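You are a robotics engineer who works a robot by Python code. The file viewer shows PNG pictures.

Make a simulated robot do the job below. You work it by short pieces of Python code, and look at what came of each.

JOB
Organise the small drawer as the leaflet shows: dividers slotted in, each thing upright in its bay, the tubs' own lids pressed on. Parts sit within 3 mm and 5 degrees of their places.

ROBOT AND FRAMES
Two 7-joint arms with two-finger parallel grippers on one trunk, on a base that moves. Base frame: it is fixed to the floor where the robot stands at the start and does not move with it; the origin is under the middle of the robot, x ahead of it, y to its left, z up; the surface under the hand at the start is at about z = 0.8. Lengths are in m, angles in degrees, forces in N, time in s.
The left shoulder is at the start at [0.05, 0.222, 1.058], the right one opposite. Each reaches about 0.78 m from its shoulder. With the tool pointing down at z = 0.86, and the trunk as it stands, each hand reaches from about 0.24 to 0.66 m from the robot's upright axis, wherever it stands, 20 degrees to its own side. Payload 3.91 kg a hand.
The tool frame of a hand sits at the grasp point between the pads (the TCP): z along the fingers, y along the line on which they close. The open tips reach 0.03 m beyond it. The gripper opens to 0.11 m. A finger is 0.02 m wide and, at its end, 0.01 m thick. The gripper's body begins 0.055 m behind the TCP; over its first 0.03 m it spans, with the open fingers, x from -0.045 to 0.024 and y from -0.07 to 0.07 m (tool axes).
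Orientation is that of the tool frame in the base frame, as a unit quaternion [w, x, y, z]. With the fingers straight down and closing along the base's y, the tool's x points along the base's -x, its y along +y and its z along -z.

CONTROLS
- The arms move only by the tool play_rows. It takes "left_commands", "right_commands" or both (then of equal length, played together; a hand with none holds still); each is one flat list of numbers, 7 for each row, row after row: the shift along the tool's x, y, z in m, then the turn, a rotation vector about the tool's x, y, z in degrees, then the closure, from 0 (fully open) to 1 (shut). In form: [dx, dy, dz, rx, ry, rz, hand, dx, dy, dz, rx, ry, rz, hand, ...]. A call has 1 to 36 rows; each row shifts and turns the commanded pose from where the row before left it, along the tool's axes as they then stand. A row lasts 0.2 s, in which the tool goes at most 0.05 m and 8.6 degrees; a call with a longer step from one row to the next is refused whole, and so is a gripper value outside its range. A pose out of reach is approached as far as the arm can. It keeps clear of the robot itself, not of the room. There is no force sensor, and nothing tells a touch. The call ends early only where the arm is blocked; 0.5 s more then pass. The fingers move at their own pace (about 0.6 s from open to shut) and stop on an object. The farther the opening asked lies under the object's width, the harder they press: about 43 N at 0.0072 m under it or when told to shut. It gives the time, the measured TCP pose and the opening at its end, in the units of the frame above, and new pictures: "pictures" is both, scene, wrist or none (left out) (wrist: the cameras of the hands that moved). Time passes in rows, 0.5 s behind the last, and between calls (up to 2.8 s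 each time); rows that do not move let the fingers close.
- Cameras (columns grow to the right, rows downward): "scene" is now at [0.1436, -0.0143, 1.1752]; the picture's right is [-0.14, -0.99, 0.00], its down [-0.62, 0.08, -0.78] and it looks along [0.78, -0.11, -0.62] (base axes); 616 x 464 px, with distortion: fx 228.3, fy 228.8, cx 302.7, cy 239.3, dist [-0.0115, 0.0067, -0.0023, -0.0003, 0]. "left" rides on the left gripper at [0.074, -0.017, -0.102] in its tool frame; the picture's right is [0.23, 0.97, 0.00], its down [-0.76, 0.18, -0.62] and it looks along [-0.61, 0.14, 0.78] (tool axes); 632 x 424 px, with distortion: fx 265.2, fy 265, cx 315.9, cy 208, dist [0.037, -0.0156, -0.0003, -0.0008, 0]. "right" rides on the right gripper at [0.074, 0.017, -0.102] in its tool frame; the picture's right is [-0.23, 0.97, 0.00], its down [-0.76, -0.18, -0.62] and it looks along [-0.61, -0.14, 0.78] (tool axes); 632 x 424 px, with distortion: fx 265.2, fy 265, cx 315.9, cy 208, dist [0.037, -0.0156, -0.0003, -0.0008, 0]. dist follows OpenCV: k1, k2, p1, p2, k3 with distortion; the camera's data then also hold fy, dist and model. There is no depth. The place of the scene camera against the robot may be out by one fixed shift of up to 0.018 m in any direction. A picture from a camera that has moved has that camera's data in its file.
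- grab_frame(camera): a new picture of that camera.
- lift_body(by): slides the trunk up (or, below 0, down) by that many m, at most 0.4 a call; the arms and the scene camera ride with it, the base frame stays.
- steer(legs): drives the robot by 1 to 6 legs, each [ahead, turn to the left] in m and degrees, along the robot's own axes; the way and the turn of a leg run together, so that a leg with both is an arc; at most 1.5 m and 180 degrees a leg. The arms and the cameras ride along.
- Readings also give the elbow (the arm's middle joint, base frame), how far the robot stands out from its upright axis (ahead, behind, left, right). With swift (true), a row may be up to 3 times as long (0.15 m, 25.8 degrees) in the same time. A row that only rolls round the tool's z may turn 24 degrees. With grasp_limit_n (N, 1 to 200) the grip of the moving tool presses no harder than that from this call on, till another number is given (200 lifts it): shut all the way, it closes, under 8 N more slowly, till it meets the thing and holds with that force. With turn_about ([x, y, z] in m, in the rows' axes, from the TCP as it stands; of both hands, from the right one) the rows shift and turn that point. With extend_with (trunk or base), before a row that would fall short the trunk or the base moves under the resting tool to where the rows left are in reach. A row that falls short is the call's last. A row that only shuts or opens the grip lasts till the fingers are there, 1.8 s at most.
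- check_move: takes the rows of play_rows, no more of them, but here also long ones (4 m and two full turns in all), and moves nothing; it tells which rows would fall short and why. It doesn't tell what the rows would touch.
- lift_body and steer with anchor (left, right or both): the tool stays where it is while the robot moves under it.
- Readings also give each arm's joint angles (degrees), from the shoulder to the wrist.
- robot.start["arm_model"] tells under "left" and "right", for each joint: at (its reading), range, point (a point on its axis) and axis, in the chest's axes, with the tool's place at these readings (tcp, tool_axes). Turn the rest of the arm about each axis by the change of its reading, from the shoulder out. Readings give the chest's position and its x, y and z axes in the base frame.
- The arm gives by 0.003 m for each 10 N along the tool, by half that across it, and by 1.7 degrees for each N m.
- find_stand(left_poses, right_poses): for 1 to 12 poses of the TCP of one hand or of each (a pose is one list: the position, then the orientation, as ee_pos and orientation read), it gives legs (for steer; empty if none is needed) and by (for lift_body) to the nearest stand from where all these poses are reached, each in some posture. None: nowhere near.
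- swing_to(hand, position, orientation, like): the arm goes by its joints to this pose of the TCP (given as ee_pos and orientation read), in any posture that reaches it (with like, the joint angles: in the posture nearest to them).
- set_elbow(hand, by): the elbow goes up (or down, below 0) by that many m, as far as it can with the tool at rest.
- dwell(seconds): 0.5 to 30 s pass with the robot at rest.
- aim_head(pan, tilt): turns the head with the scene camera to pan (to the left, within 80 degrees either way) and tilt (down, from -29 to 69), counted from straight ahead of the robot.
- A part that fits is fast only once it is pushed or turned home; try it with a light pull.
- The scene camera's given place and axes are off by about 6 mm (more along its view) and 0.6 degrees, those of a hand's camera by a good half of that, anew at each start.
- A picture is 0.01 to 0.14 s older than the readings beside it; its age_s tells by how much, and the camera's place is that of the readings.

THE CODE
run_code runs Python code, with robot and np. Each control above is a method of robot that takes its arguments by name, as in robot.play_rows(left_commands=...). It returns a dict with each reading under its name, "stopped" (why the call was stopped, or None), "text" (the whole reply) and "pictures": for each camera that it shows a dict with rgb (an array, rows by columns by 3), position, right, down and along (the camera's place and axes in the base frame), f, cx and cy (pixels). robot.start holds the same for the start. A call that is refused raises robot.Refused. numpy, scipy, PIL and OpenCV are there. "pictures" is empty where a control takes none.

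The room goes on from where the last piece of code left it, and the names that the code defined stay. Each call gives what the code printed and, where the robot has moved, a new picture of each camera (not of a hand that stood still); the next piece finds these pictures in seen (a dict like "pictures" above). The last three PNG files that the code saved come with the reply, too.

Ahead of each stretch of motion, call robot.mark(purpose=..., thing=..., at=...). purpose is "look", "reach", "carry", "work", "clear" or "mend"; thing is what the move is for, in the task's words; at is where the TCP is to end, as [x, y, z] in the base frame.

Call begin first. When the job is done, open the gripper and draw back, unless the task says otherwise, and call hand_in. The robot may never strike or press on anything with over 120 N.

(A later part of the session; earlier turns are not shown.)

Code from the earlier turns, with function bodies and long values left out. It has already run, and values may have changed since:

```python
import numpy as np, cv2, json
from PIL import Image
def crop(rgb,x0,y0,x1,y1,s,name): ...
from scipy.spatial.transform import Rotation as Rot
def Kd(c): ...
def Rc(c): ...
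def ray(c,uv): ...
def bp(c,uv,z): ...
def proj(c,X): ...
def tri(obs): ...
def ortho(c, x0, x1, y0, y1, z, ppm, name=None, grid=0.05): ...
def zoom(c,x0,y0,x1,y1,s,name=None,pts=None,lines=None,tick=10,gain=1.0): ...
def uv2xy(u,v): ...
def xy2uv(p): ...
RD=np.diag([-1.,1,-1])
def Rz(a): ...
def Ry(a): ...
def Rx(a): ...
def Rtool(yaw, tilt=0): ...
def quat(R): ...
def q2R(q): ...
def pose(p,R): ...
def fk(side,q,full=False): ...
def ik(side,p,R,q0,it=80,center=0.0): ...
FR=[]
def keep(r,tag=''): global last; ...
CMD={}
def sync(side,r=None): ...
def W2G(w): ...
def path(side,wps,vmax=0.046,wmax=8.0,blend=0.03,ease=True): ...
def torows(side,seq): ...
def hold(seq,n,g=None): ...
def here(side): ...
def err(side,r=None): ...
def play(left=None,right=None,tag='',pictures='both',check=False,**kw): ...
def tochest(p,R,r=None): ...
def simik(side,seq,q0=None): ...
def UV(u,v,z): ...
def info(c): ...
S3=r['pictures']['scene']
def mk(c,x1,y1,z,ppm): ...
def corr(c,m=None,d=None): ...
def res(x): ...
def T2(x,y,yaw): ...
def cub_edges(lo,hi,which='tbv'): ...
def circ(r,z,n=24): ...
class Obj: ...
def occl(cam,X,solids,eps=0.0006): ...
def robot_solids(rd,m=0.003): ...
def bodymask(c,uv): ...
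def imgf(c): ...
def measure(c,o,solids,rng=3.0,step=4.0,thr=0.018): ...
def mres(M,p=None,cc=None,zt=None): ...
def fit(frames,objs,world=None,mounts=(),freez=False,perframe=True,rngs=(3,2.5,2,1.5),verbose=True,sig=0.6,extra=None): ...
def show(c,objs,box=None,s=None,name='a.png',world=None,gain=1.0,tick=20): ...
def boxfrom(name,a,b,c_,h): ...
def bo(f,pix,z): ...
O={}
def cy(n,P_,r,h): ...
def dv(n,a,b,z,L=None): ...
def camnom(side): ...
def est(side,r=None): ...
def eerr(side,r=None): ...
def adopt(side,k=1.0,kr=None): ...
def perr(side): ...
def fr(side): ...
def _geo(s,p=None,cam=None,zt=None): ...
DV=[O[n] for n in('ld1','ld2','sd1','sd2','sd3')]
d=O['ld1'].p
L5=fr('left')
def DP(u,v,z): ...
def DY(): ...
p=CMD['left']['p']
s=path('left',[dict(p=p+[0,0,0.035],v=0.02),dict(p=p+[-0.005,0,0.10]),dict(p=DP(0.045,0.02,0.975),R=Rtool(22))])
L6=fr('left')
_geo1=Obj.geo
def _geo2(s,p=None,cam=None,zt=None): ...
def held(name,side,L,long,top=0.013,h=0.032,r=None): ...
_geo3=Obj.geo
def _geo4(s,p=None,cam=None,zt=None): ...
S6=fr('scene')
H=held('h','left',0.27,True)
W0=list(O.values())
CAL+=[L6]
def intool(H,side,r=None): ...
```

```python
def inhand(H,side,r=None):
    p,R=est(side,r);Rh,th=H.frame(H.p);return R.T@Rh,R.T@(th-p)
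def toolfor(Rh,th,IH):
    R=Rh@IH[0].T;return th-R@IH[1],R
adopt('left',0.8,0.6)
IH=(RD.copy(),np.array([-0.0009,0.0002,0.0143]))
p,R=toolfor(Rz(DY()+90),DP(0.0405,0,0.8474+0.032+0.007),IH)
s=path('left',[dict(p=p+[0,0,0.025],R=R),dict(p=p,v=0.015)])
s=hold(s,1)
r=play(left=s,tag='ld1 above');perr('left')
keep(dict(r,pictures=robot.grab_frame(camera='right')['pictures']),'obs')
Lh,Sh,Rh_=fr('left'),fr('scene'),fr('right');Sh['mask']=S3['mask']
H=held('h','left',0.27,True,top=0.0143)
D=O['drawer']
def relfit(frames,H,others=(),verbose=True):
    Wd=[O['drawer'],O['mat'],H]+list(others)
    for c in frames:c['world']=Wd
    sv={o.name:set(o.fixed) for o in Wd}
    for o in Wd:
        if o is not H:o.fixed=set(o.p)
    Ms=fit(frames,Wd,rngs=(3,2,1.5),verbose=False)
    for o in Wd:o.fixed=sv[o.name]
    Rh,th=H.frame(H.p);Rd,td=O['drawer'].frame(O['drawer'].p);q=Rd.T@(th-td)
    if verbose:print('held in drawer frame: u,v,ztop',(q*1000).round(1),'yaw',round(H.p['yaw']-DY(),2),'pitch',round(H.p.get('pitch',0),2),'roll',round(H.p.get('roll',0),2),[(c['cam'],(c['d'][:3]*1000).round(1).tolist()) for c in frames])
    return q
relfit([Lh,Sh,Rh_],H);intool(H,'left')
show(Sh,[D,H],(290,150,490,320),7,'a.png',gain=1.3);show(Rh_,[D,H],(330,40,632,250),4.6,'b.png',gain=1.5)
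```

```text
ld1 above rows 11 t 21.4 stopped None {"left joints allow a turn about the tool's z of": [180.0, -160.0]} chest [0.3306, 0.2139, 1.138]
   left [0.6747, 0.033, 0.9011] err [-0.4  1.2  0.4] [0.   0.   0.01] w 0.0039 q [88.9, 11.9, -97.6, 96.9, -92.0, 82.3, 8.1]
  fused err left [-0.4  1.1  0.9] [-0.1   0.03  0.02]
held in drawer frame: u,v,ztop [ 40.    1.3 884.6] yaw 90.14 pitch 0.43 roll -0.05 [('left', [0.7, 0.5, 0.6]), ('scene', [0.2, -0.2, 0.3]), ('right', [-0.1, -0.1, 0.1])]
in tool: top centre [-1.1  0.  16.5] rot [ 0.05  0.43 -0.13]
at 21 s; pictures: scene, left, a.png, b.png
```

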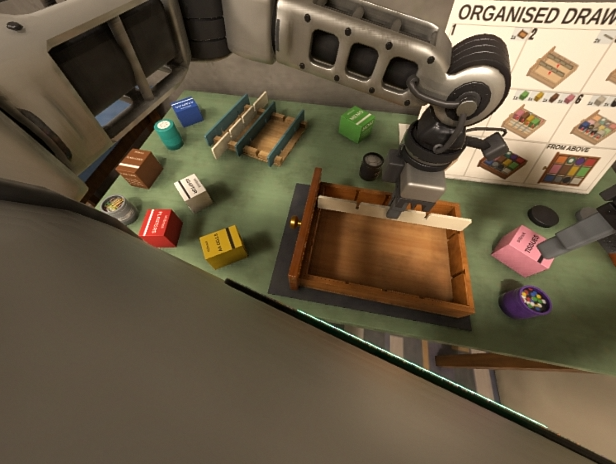

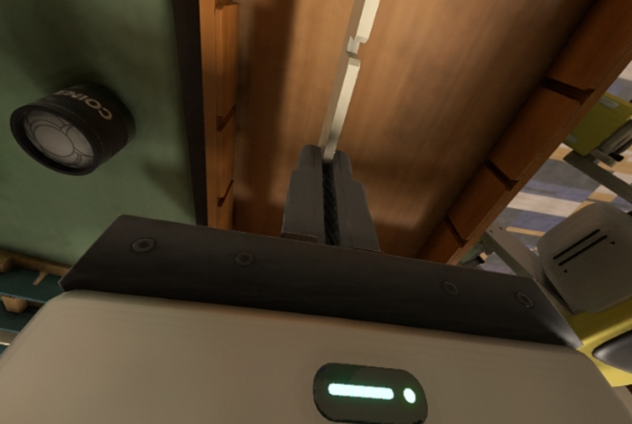

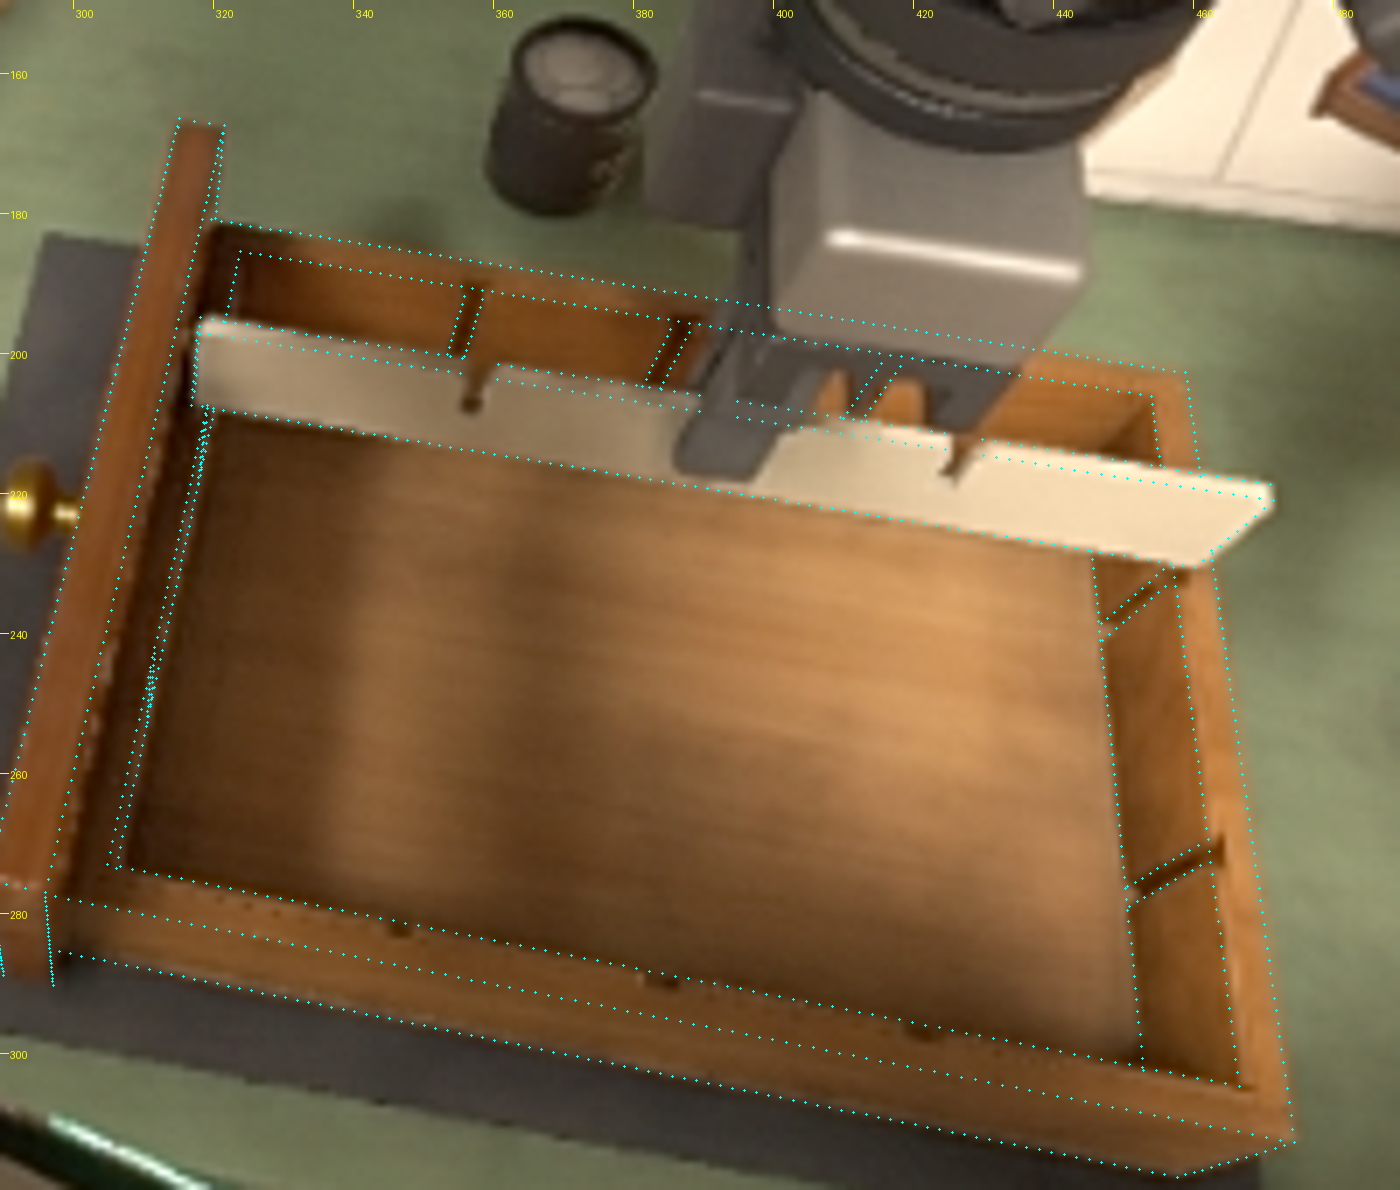

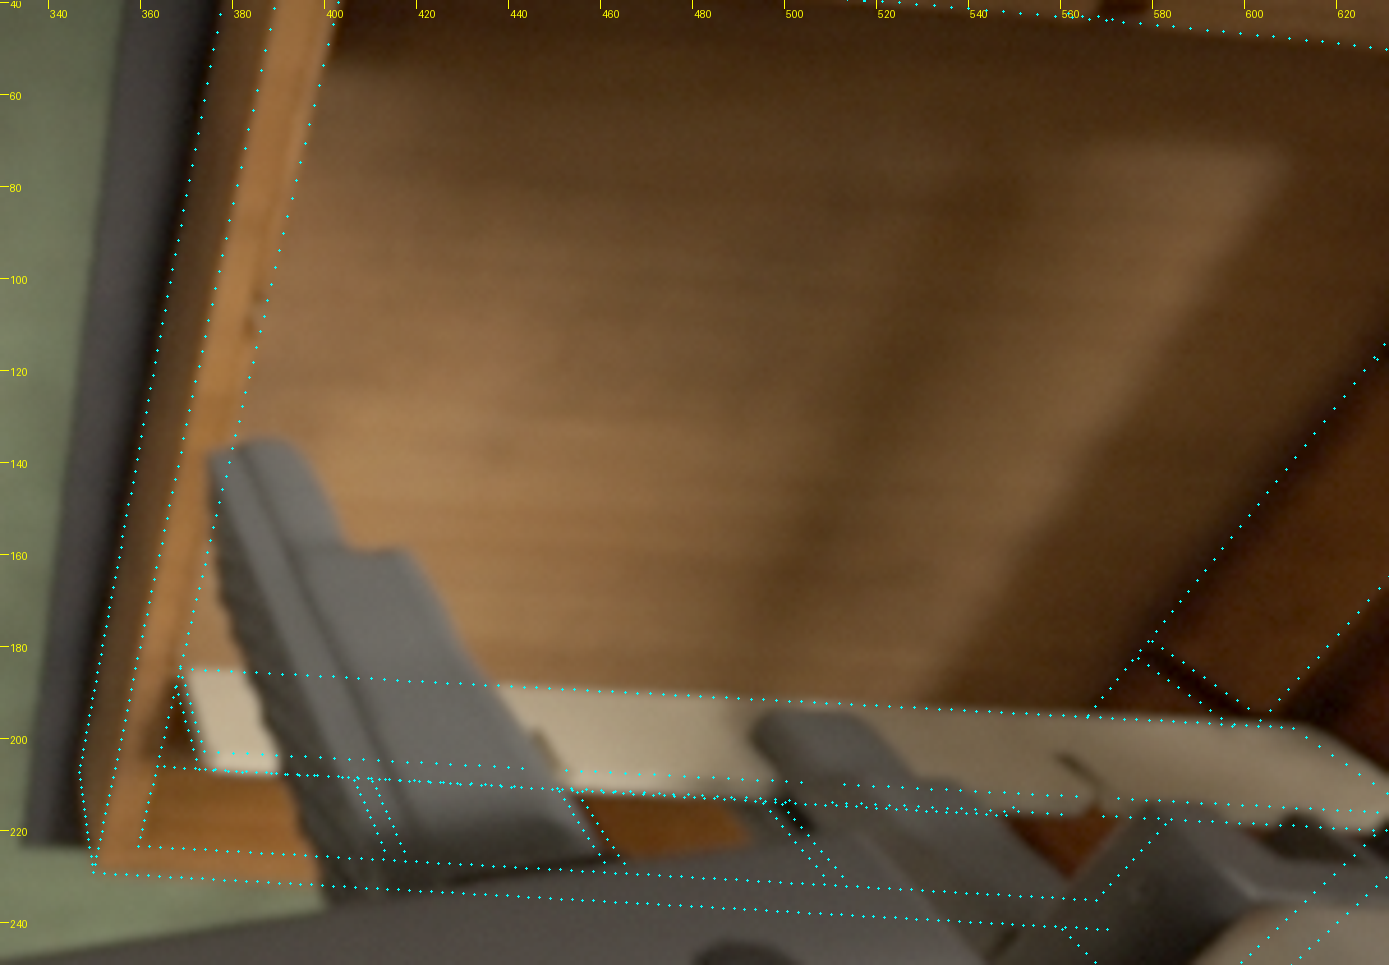

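```python
def trim(side,H,u,v,yaw,level=0.8):
    """tool pose (in CMD terms) that puts held H at drawer (u,v), yaw rel. to drawer, same height"""
    Rh,th=H.frame(H.p);tgt=DP(u,v,th[2])
    Rt=Rot.from_euler('ZYX',[DY()+yaw,H.p.get('pitch',0)*(1-level),H.p.get('roll',0)*(1-level)],degrees=True).as_matrix();dR=Rt@Rh.T
    c=CMD[side];return tgt+dR@(c['p']-th),dR@c['R']
p,R=trim('left',H,0.0404,0,90)
s=path('left',[dict(p=p+[0,0,-0.002],R=R,v=0.003),dict(p=p+[0,0,-0.014],v=0.006)],ease=False)
r=play(left=s,tag='ld1 in1');perr('left')
def look(side,L,long,top,obs=None):
    fs=[fr(side),fr('scene')];fs[1]['mask']=S3['mask']
    if obs: keep(dict(last,pictures=robot.grab_frame(camera=obs)['pictures']),'obs');fs.append(fr(obs));globals()['last']=r
    H=held('h',side,L,long,top=top);q=relfit(fs,H,PLACED);intool(H,side);return H,fs
PLACED=[]
H,fs=look('left',0.27,True,0.016,'right')
show(fs[1],[D,H],(290,150,490,320),7,'a.png',gain=1.3)
```

```text
ld1 in1 rows 3 t 22.4 stopped None {"left joints allow a turn about the tool's z of": [180.0, -160.0]} chest [0.3305, 0.2135, 1.1381]
   left [0.6757, 0.0308, 0.8888] err [0.5 0.4 2.1] [ 0.77 -0.25 -0.01] w 0.0039 q [87.9, 10.8, -98.7, 95.2, -92.8, 82.2, 7.7]
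  fused err left [0.7 0.4 2.5] [ 0.7  -0.18  0.07]
held in drawer frame: u,v,ztop [ 41.3  -0.  872.8] yaw 90.17 pitch -1.08 roll -0.07 [('left', [0.8, 1.0, 0.2]), ('scene', [0.2, -0.2, 0.3]), ('right', [-0.1, -0.2, 0.0])]
in tool: top centre [-1.4  0.4 16.4] rot [ 0.07 -0.02 -0.24]
at 22 s; pictures: scene, left, a.png
```

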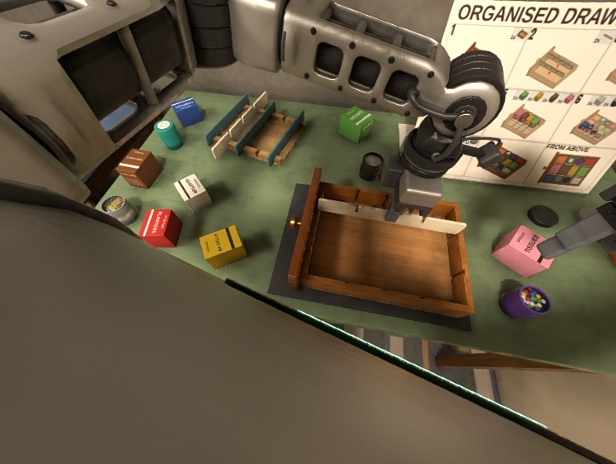

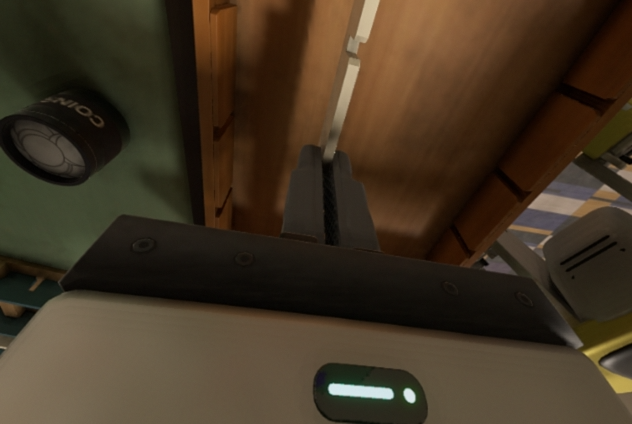

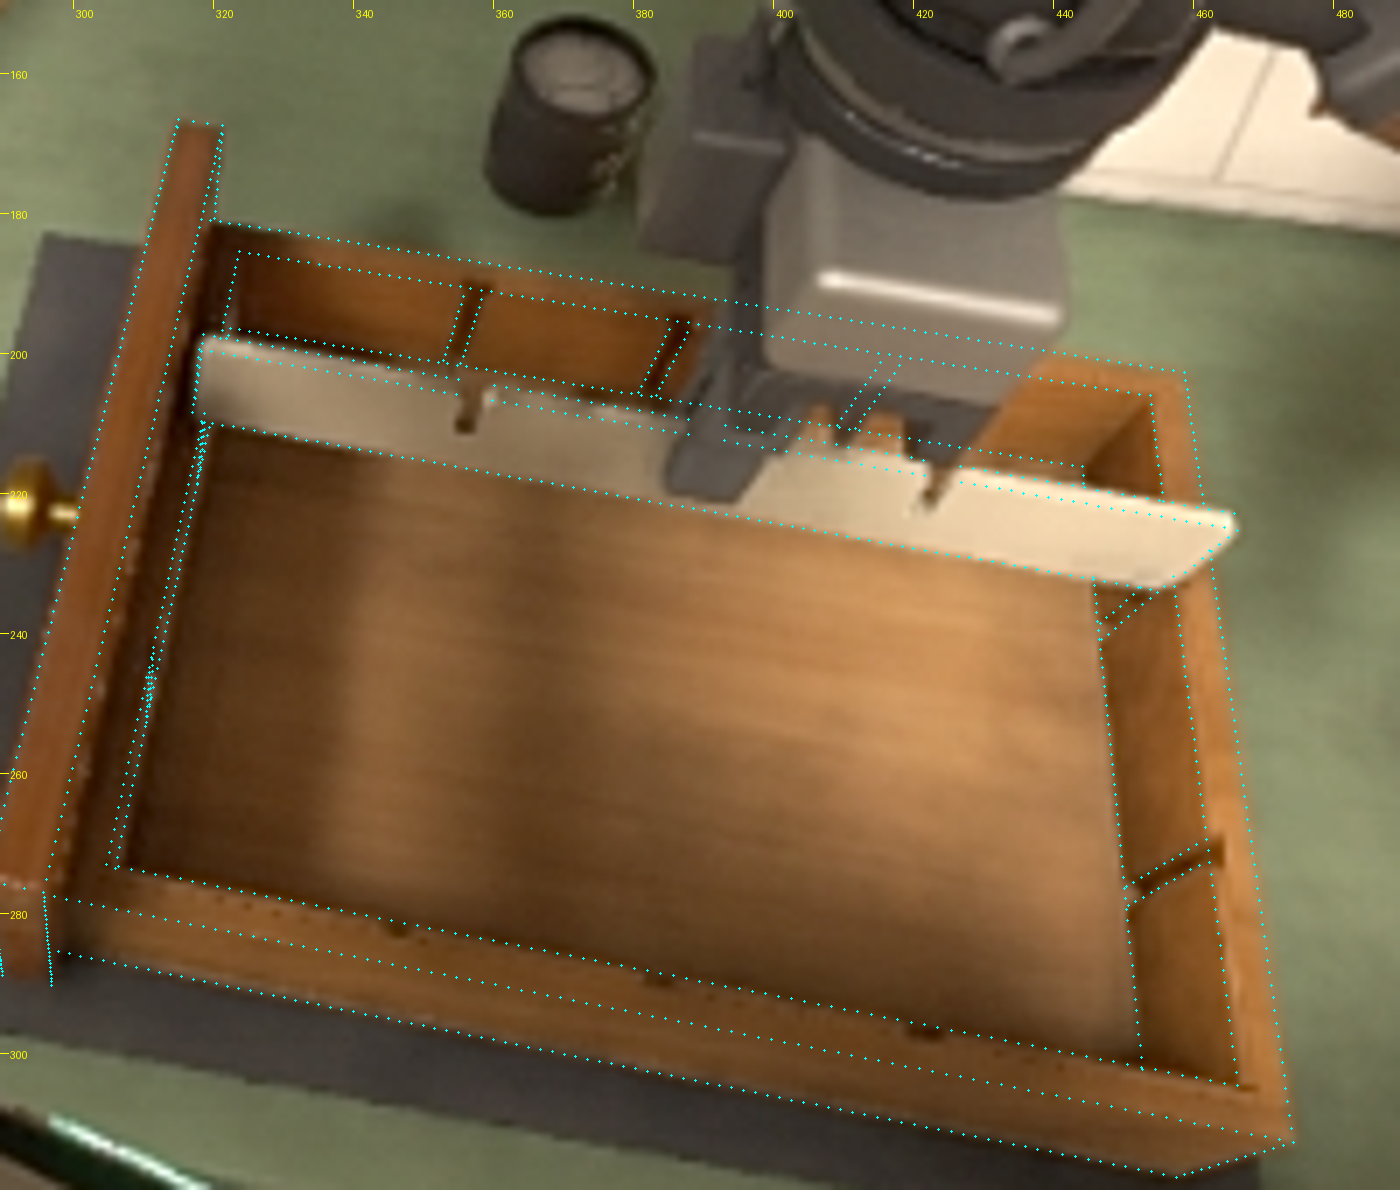

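```python
def side_by(ims,name):
    W=sum(i.width for i in ims);Hh=max(i.height for i in ims);I=Image.new('RGB',(W,Hh));x=0
    for i in ims:I.paste(i,(x,0));x+=i.width
    I.save(name)
side_by([zoom(fs[1],300,180,340,230,17,gain=2.0),show(fs[1],[D,H],(300,180,340,230),17,None,gain=2.0)],'a.png')
side_by([zoom(fs[2],555,160,632,235,9,gain=2.2),show(fs[2],[D,H],(555,160,632,235),9,None,gain=2.2)],'b.png')
side_by([zoom(fs[0],185,0,265,230,4.5,gain=1.6),zoom(fs[0],440,60,632,290,4.5,gain=1.9)],'c.png')
```

```text
at 22 s; pictures: a.png, b.png, c.png
```

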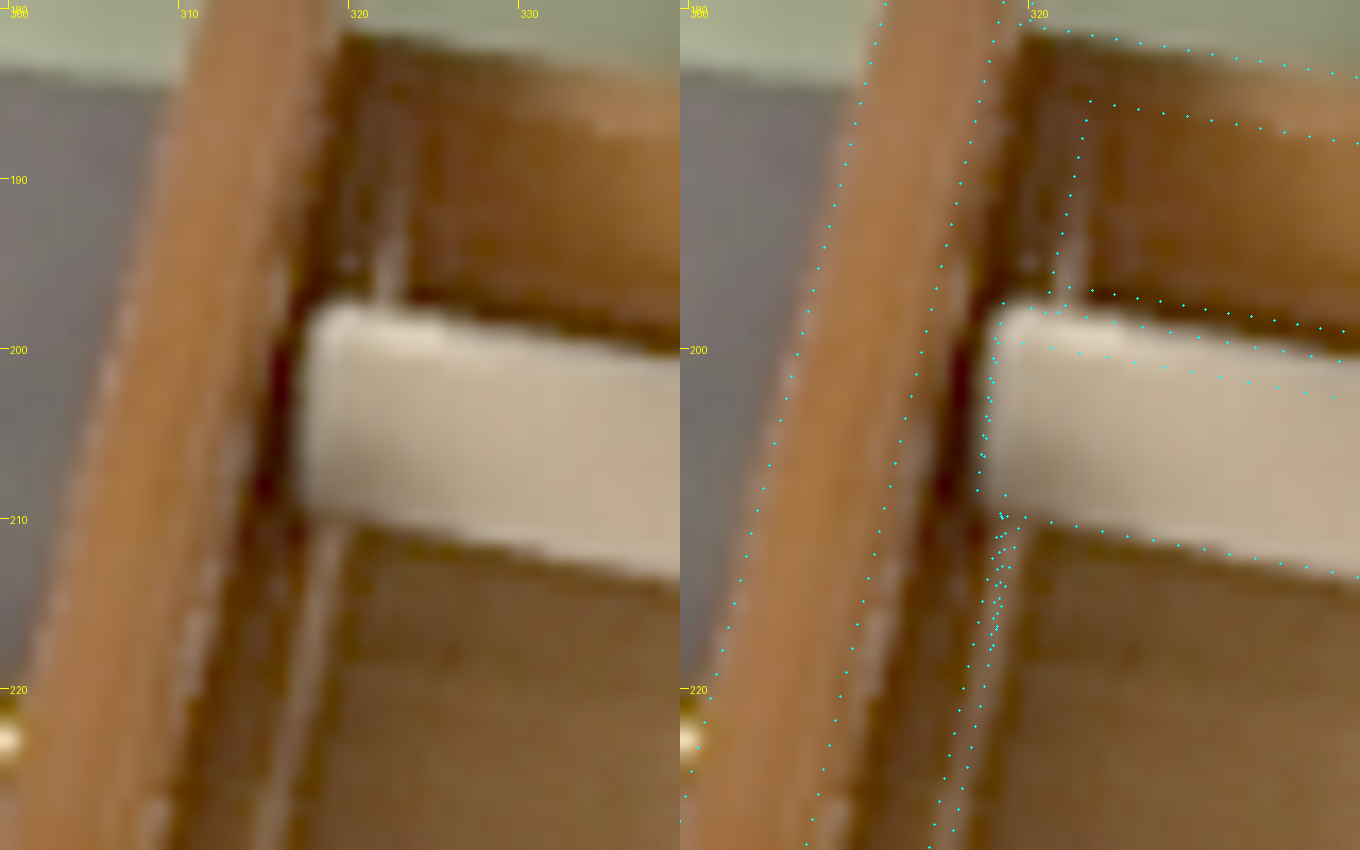

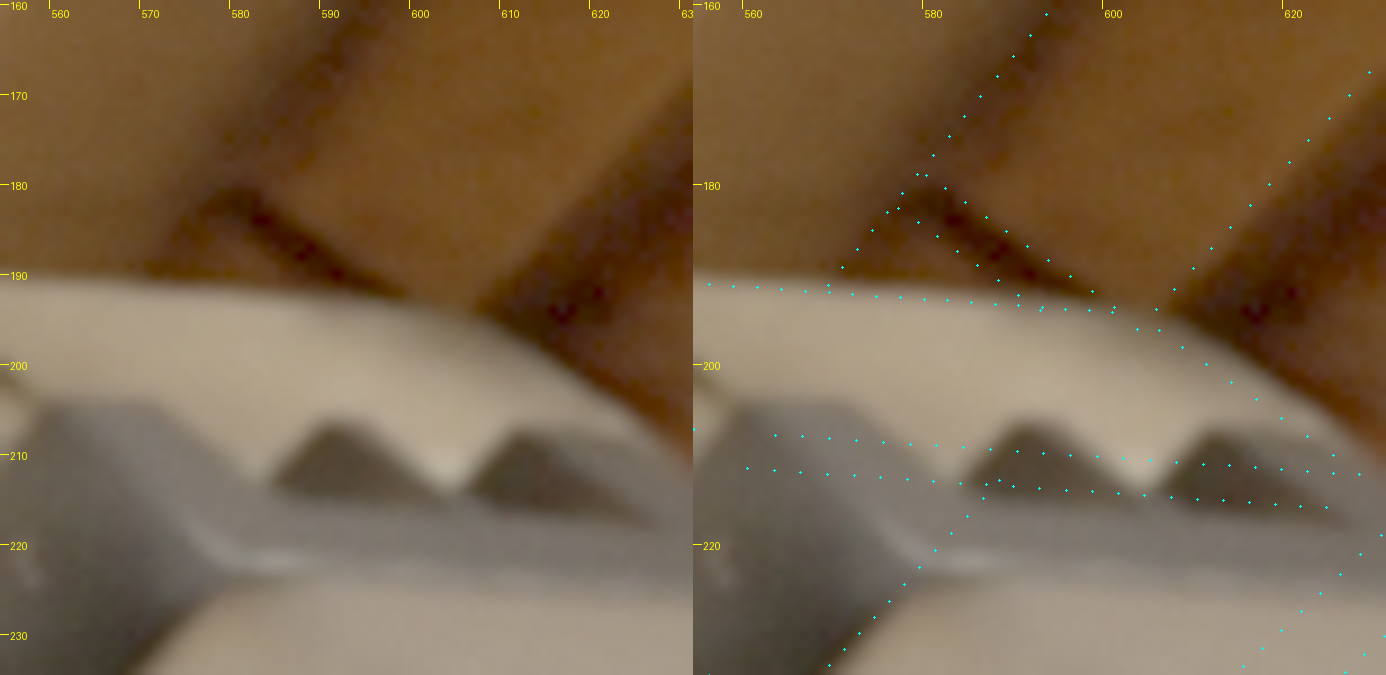

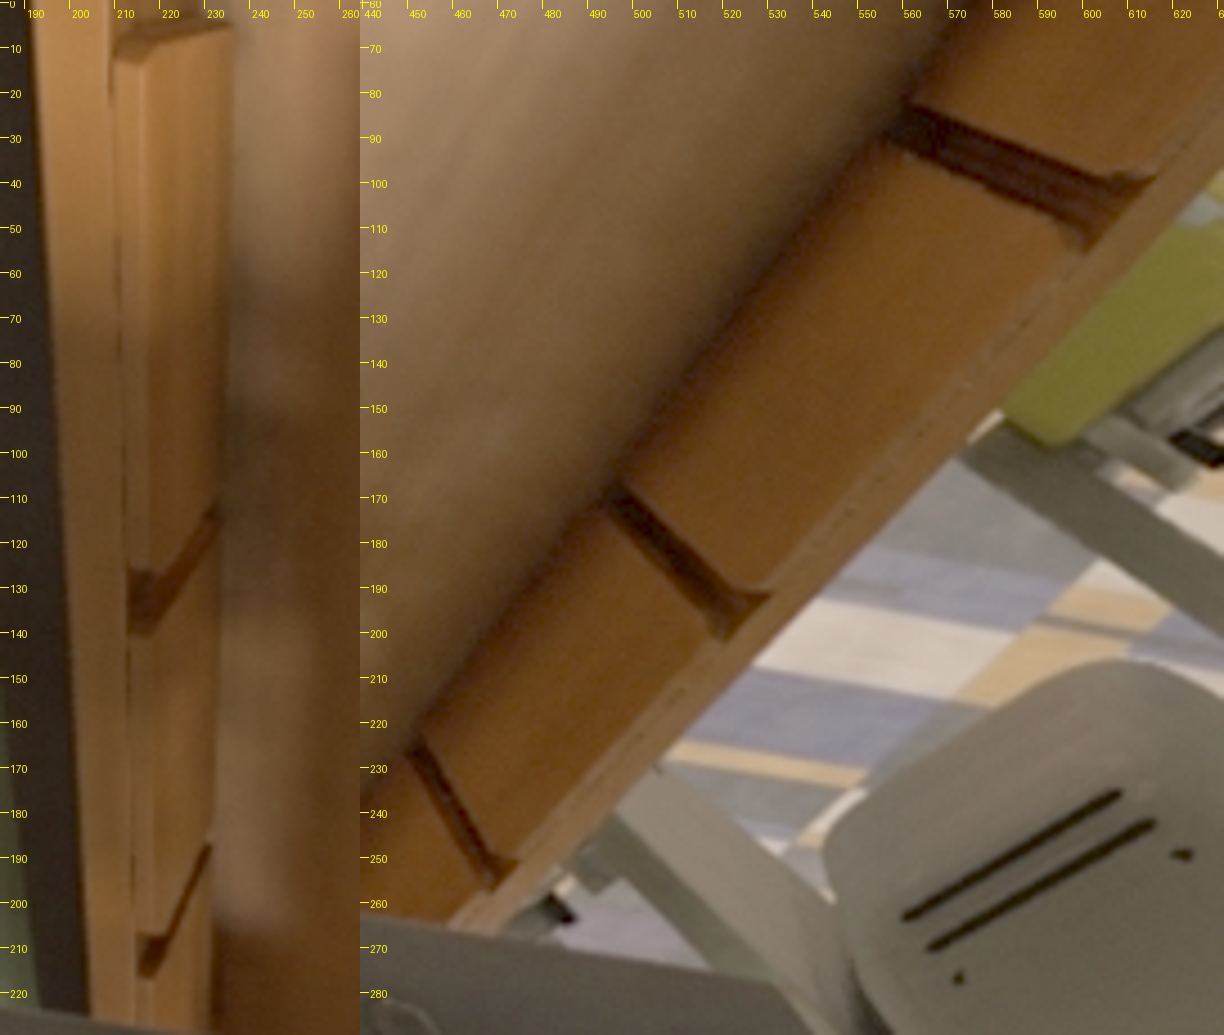

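```python
def dvec(du,dv,dz): return Rz(DY())@np.array([du,dv,dz])
c=CMD['left']
s=[(c['p']+dvec(-0.001,-0.0006,0),c['R'],1.0),(c['p']+dvec(-0.001,-0.0006,-0.002),c['R'],1.0)]
r=play(left=s,tag='ld1 in2');perr('left')
H,fs=look('left',0.27,True,0.016,'right')
show(fs[1],[D,H],(290,150,490,320),7,'a.png',gain=1.3)
```

```text
ld1 in2 rows 2 t 23.0 stopped None {"left joints allow a turn about the tool's z of": [180.0, -160.0]} chest [0.3307, 0.2138, 1.138]
   left [0.6753, 0.0306, 0.8881] err [1.2 0.6 3.4] [ 0.82 -0.5   0.15] w 0.0039 q [87.8, 10.5, -98.9, 95.2, -93.2, 82.1, 8.0]
  fused err left [2.  0.1 3.2] [ 0.77 -0.51  0.11]
held in drawer frame: u,v,ztop [ 40.8  -1.7 872. ] yaw 90.71 pitch -2.31 roll -0.35 [('left', [0.4, 0.2, -0.0]), ('scene', [0.2, -0.2, 0.4]), ('right', [-0.1, -0.1, 0.1])]
in tool: top centre [-0.3  1.3 16. ] rot [ 0.03 -1.1  -0.73]
at 23 s; pictures: scene, a.png
```

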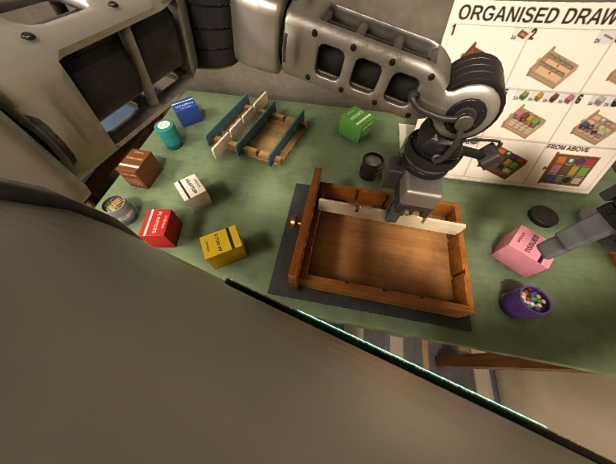

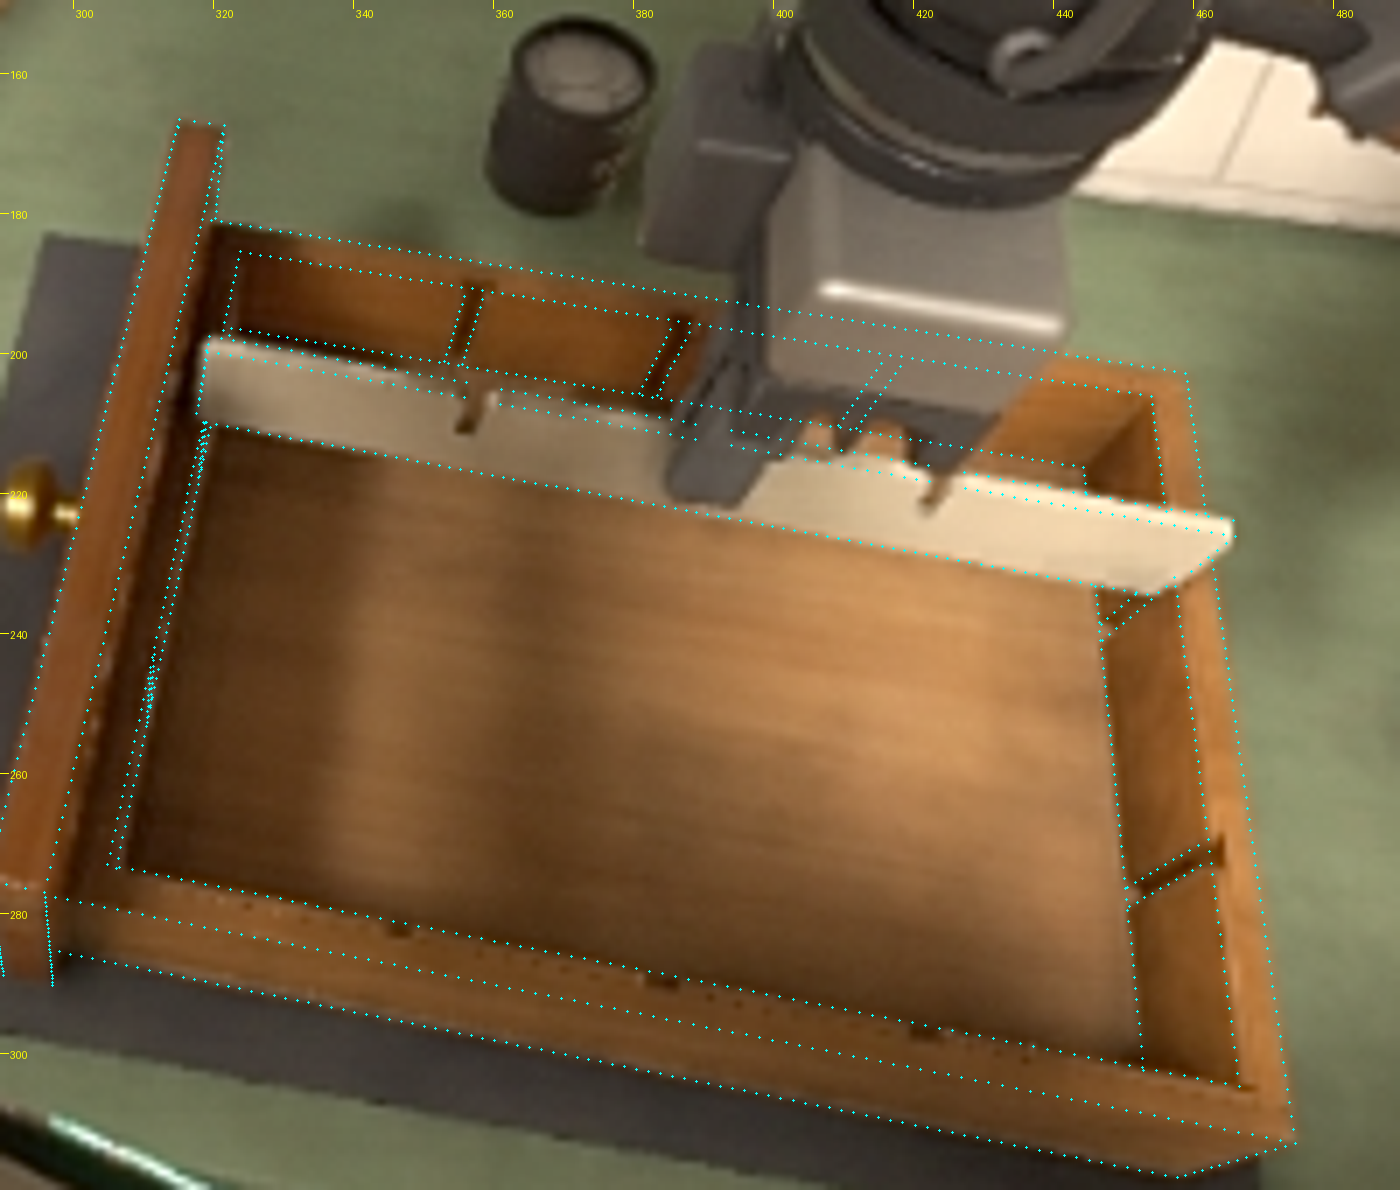

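```python
c=CMD['left']
s=[(c['p']+dvec(0.0012,0.0001,0.002),c['R'],1.0),(c['p']+dvec(0.0023,0.0002,0.002),c['R'],1.0),(c['p']+dvec(0.0023,0.0002,0.001),c['R'],1.0)]
r=play(left=s,tag='ld1 in3');perr('left')
H,fs=look('left',0.27,True,0.016,'right')
side_by([show(fs[1],[D,H],(290,170,480,260),5,None,gain=1.3),zoom(fs[2],555,160,632,235,6,gain=2.2)],'a.png')
```

```text
ld1 in3 rows 3 t 24.1 stopped None {"left joints allow a turn about the tool's z of": [180.0, -160.0]} chest [0.3306, 0.2137, 1.138]
   left [0.6766, 0.03, 0.8858] err [0.2 0.3 0.1] [-0.17  0.18  0.16] w 0.0039 q [87.4, 11.3, -98.8, 95.4, -93.3, 81.2, 7.5]
  fused err left [0.3 0.7 0.4] [-0.16  0.16  0.15]
held in drawer frame: u,v,ztop [ 4.210e+01 -4.000e-01  8.694e+02] yaw 90.14 pitch -0.58 roll 0.06 [('left', [1.0, 0.8, 0.1]), ('scene', [0.3, -0.2, 0.4]), ('right', [-0.0, -0.2, 0.1])]
in tool: top centre [-1.5  0.4 16.8] rot [ 0.11 -0.42 -0.14]
at 24 s; pictures: scene, a.png
```

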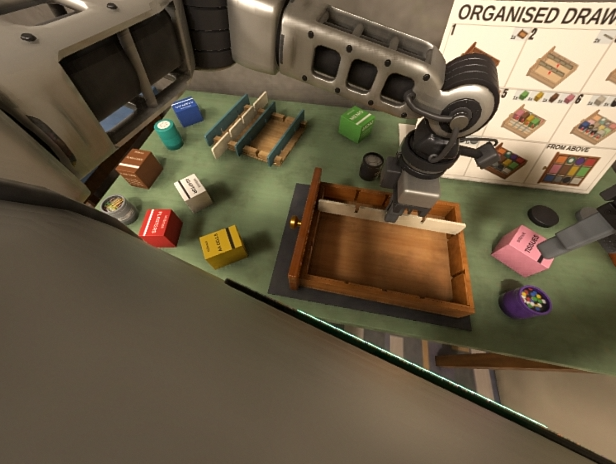

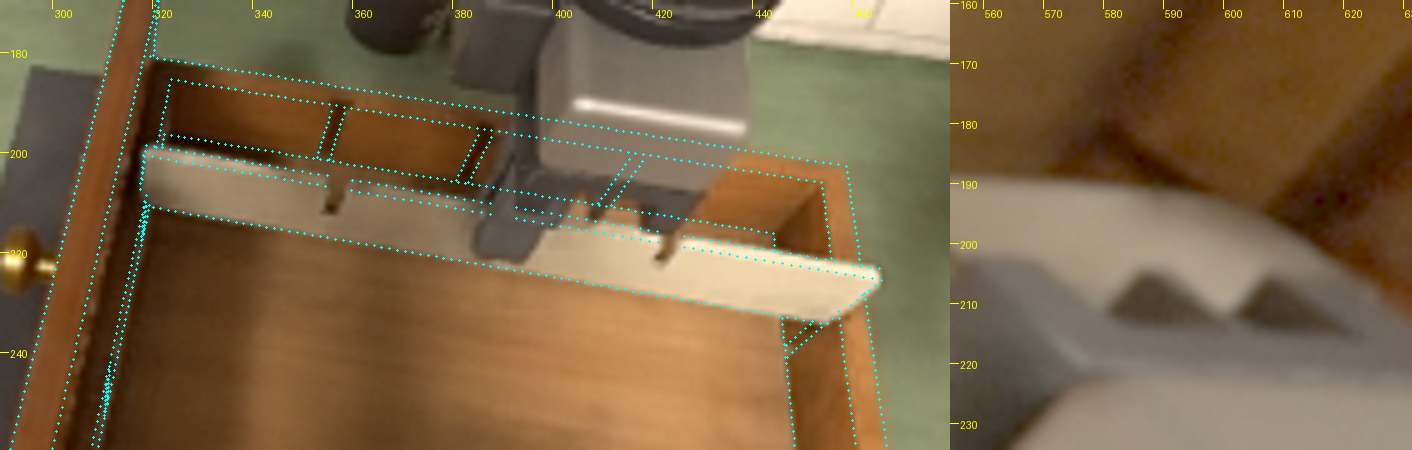

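```python
robot.mark(purpose="work",thing="long divider",at=list(DP(0.0415,0,0.859)))
c=CMD['left']
s=path('left',[dict(p=c['p']+dvec(-0.0002,0.0002,-0.022),v=0.008),dict(p=c['p']+dvec(-0.0002,0.0002,-0.028),v=0.004)],ease=False)
r=play(left=s,tag='ld1 down');perr('left')
H,fs=look('left',0.27,True,0.016,'right')
show(fs[1],[D,H],(290,150,490,320),7,'a.png',gain=1.3)
```

```text
ld1 down rows 5 t 25.5 stopped None {"left joints allow a turn about the tool's z of": [180.0, -180.0]} chest [0.3307, 0.214, 1.138]
   left [0.677, 0.0309, 0.8593] err [0.8 0.9 1.6] [-0.33  0.2  -0.01] w 0.0039 q [84.7, 10.9, -100.8, 94.2, -96.1, 78.7, 7.3]
  fused err left [0.4 1.  1.6] [-0.38  0.18  0.06]
held in drawer frame: u,v,ztop [ 4.230e+01 -4.000e-01  8.411e+02] yaw 90.08 pitch -0.4 roll 0.13 [('left', [0.3, 0.4, 0.4]), ('scene', [0.1, -0.2, 0.3]), ('right', [-0.1, -0.1, 0.1])]
in tool: top centre [-1.   0.1 18.2] rot [ 0.   -0.47 -0.17]
at 25 s; pictures: scene, left, a.png
```

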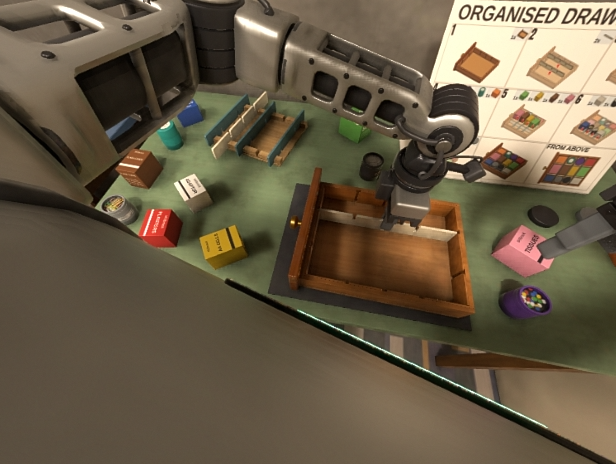

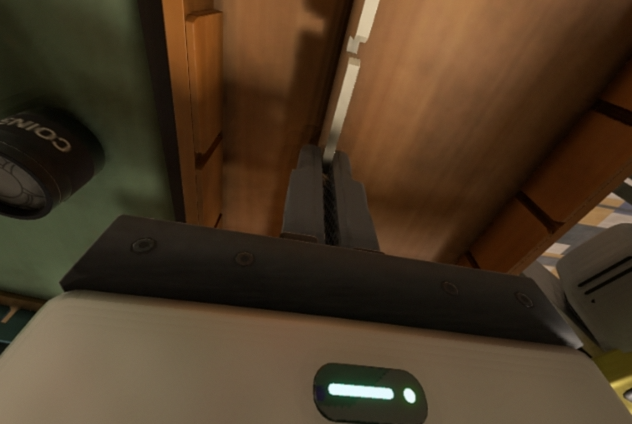

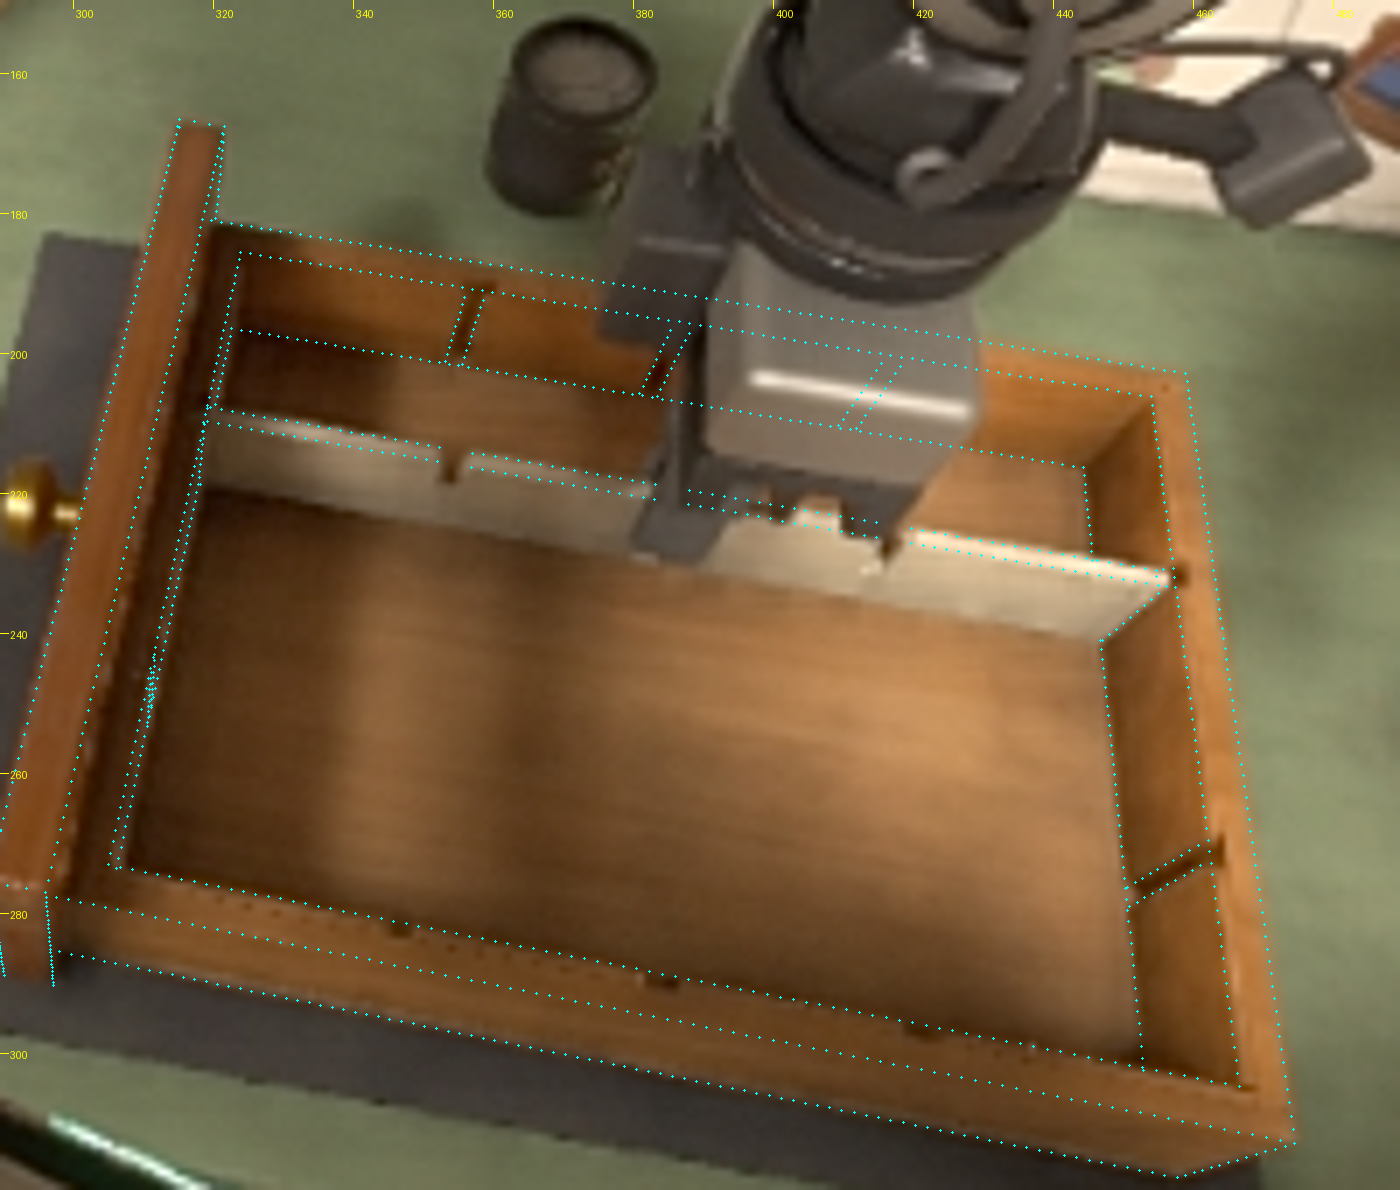

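```python
c=CMD['left']
s=[(c['p']+[0,0,-0.004],c['R'],1.0)]*2
r=play(left=s,tag='ld1 press');perr('left')
H,fs=look('left',0.27,True,0.017)
c=CMD['left']
s=[(c['p']+[0,0,0.004],c['R'],1.0),(c['p']+[0,0,0.008],c['R'],1.0)]
r=play(left=s,tag='ld1 pull');perr('left')
H,fs=look('left',0.27,True,0.017)
```

```text
ld1 press rows 2 t 25.9 stopped None {"left joints allow a turn about the tool's z of": [180.0, -180.0]} chest [0.3307, 0.2138, 1.1394]
   left [0.6767, 0.0303, 0.8567] err [0.5 0.3 3. ] [-0.49  0.21  0.24] w 0.0039 q [84.5, 10.8, -100.8, 94.0, -96.3, 78.5, 7.2]
  fused err left [ 0.4 -0.   3.2] [-0.55  0.19  0.18]
held in drawer frame: u,v,ztop [ 43.4  -1.8 838.7] yaw 90.03 pitch -0.07 roll 0.12 [('left', [-0.1, 0.5, 0.3]), ('scene', [0.1, -0.2, 0.2])]
in tool: top centre [-0.7 -0.9 18.2] rot [-0.  -0.3  0. ]
ld1 pull rows 2 t 26.7 stopped None {"left joints allow a turn about the tool's z of": [180.0, -180.0]} chest [0.3302, 0.2145, 1.1375]
   left [0.6767, 0.0304, 0.8607] err [ 0.5  0.4 -1. ] [-0.1   0.09  0.08] w 0.0039 q [84.9, 10.8, -100.7, 94.2, -95.8, 79.1, 7.3]
  fused err left [ 0.1  0.8 -1.3] [-0.1   0.1   0.08]
held in drawer frame: u,v,ztop [ 4.230e+01 -5.000e-01  8.431e+02] yaw 89.99 pitch -0.46 roll -0.05 [('left', [0.2, 0.1, 0.3]), ('scene', [0.2, -0.2, 0.3])]
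in tool: top centre [-1.1 -0.2 17.2] rot [ 0.16 -0.23 -0.05]
at 27 s; pictures: scene
```

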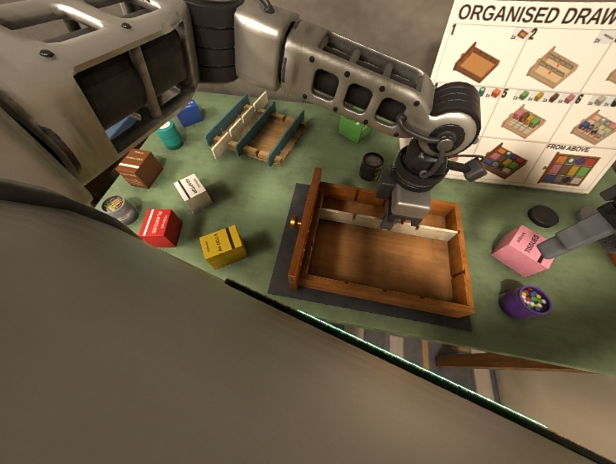

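```python
Ls=[f for f in FR if f['cam']=='left' and f['tag'].startswith('ld1')][1:]
print([f['tag'] for f in Ls])
pick=[Ls[0],Ls[1],Ls[2],Ls[5],Ls[6],Ls[7],Ls[8]]
side_by([zoom(f,310,10,385,200,3,gain=1.5) for f in pick],'a.png')
Ss=[f for f in FR if f['cam']=='scene'][-3:]
side_by([zoom(f,425,215,470,255,11,gain=1.2) for f in Ss],'b.png')
side_by([zoom(f,305,195,365,235,8.5,gain=1.8) for f in Ss],'c.png')
for f in Ls:
    p,R=est('left',dict(f['rd'],pictures={'left':f}));print(f['tag'],(p*1000).round(1),(f['rd']['cmd']['left']['p']*1000).round(1))
```

```text
['ld1 grip', 'ld1 way', 'ld1 above', 'ld1 in1', 'ld1 in2', 'ld1 in3', 'ld1 down', 'ld1 press', 'ld1 pull']
ld1 grip [968.4 277.  852.7] [967.9 276.3 851. ]
ld1 way [682.7  52.5 977.7] [683.8  50.8 975. ]
ld1 above [674.7  32.9 901.6] [675.1  31.8 900.7]
ld1 in1 [675.9  30.8 889.2] [675.2  30.4 886.7]
ld1 in2 [676.1  30.1 887.9] [674.1  30.  884.7]
ld1 in3 [676.7  30.4 886.1] [676.4  29.7 885.7]
ld1 down [676.7  31.  859.3] [676.2  30.  857.7]
ld1 press [676.7  29.9 856.9] [676.2  30.  853.7]
ld1 pull [676.3  30.8 860.4] [676.2  30.  861.7]
at 27 s; pictures: a.png, b.png, c.png
```

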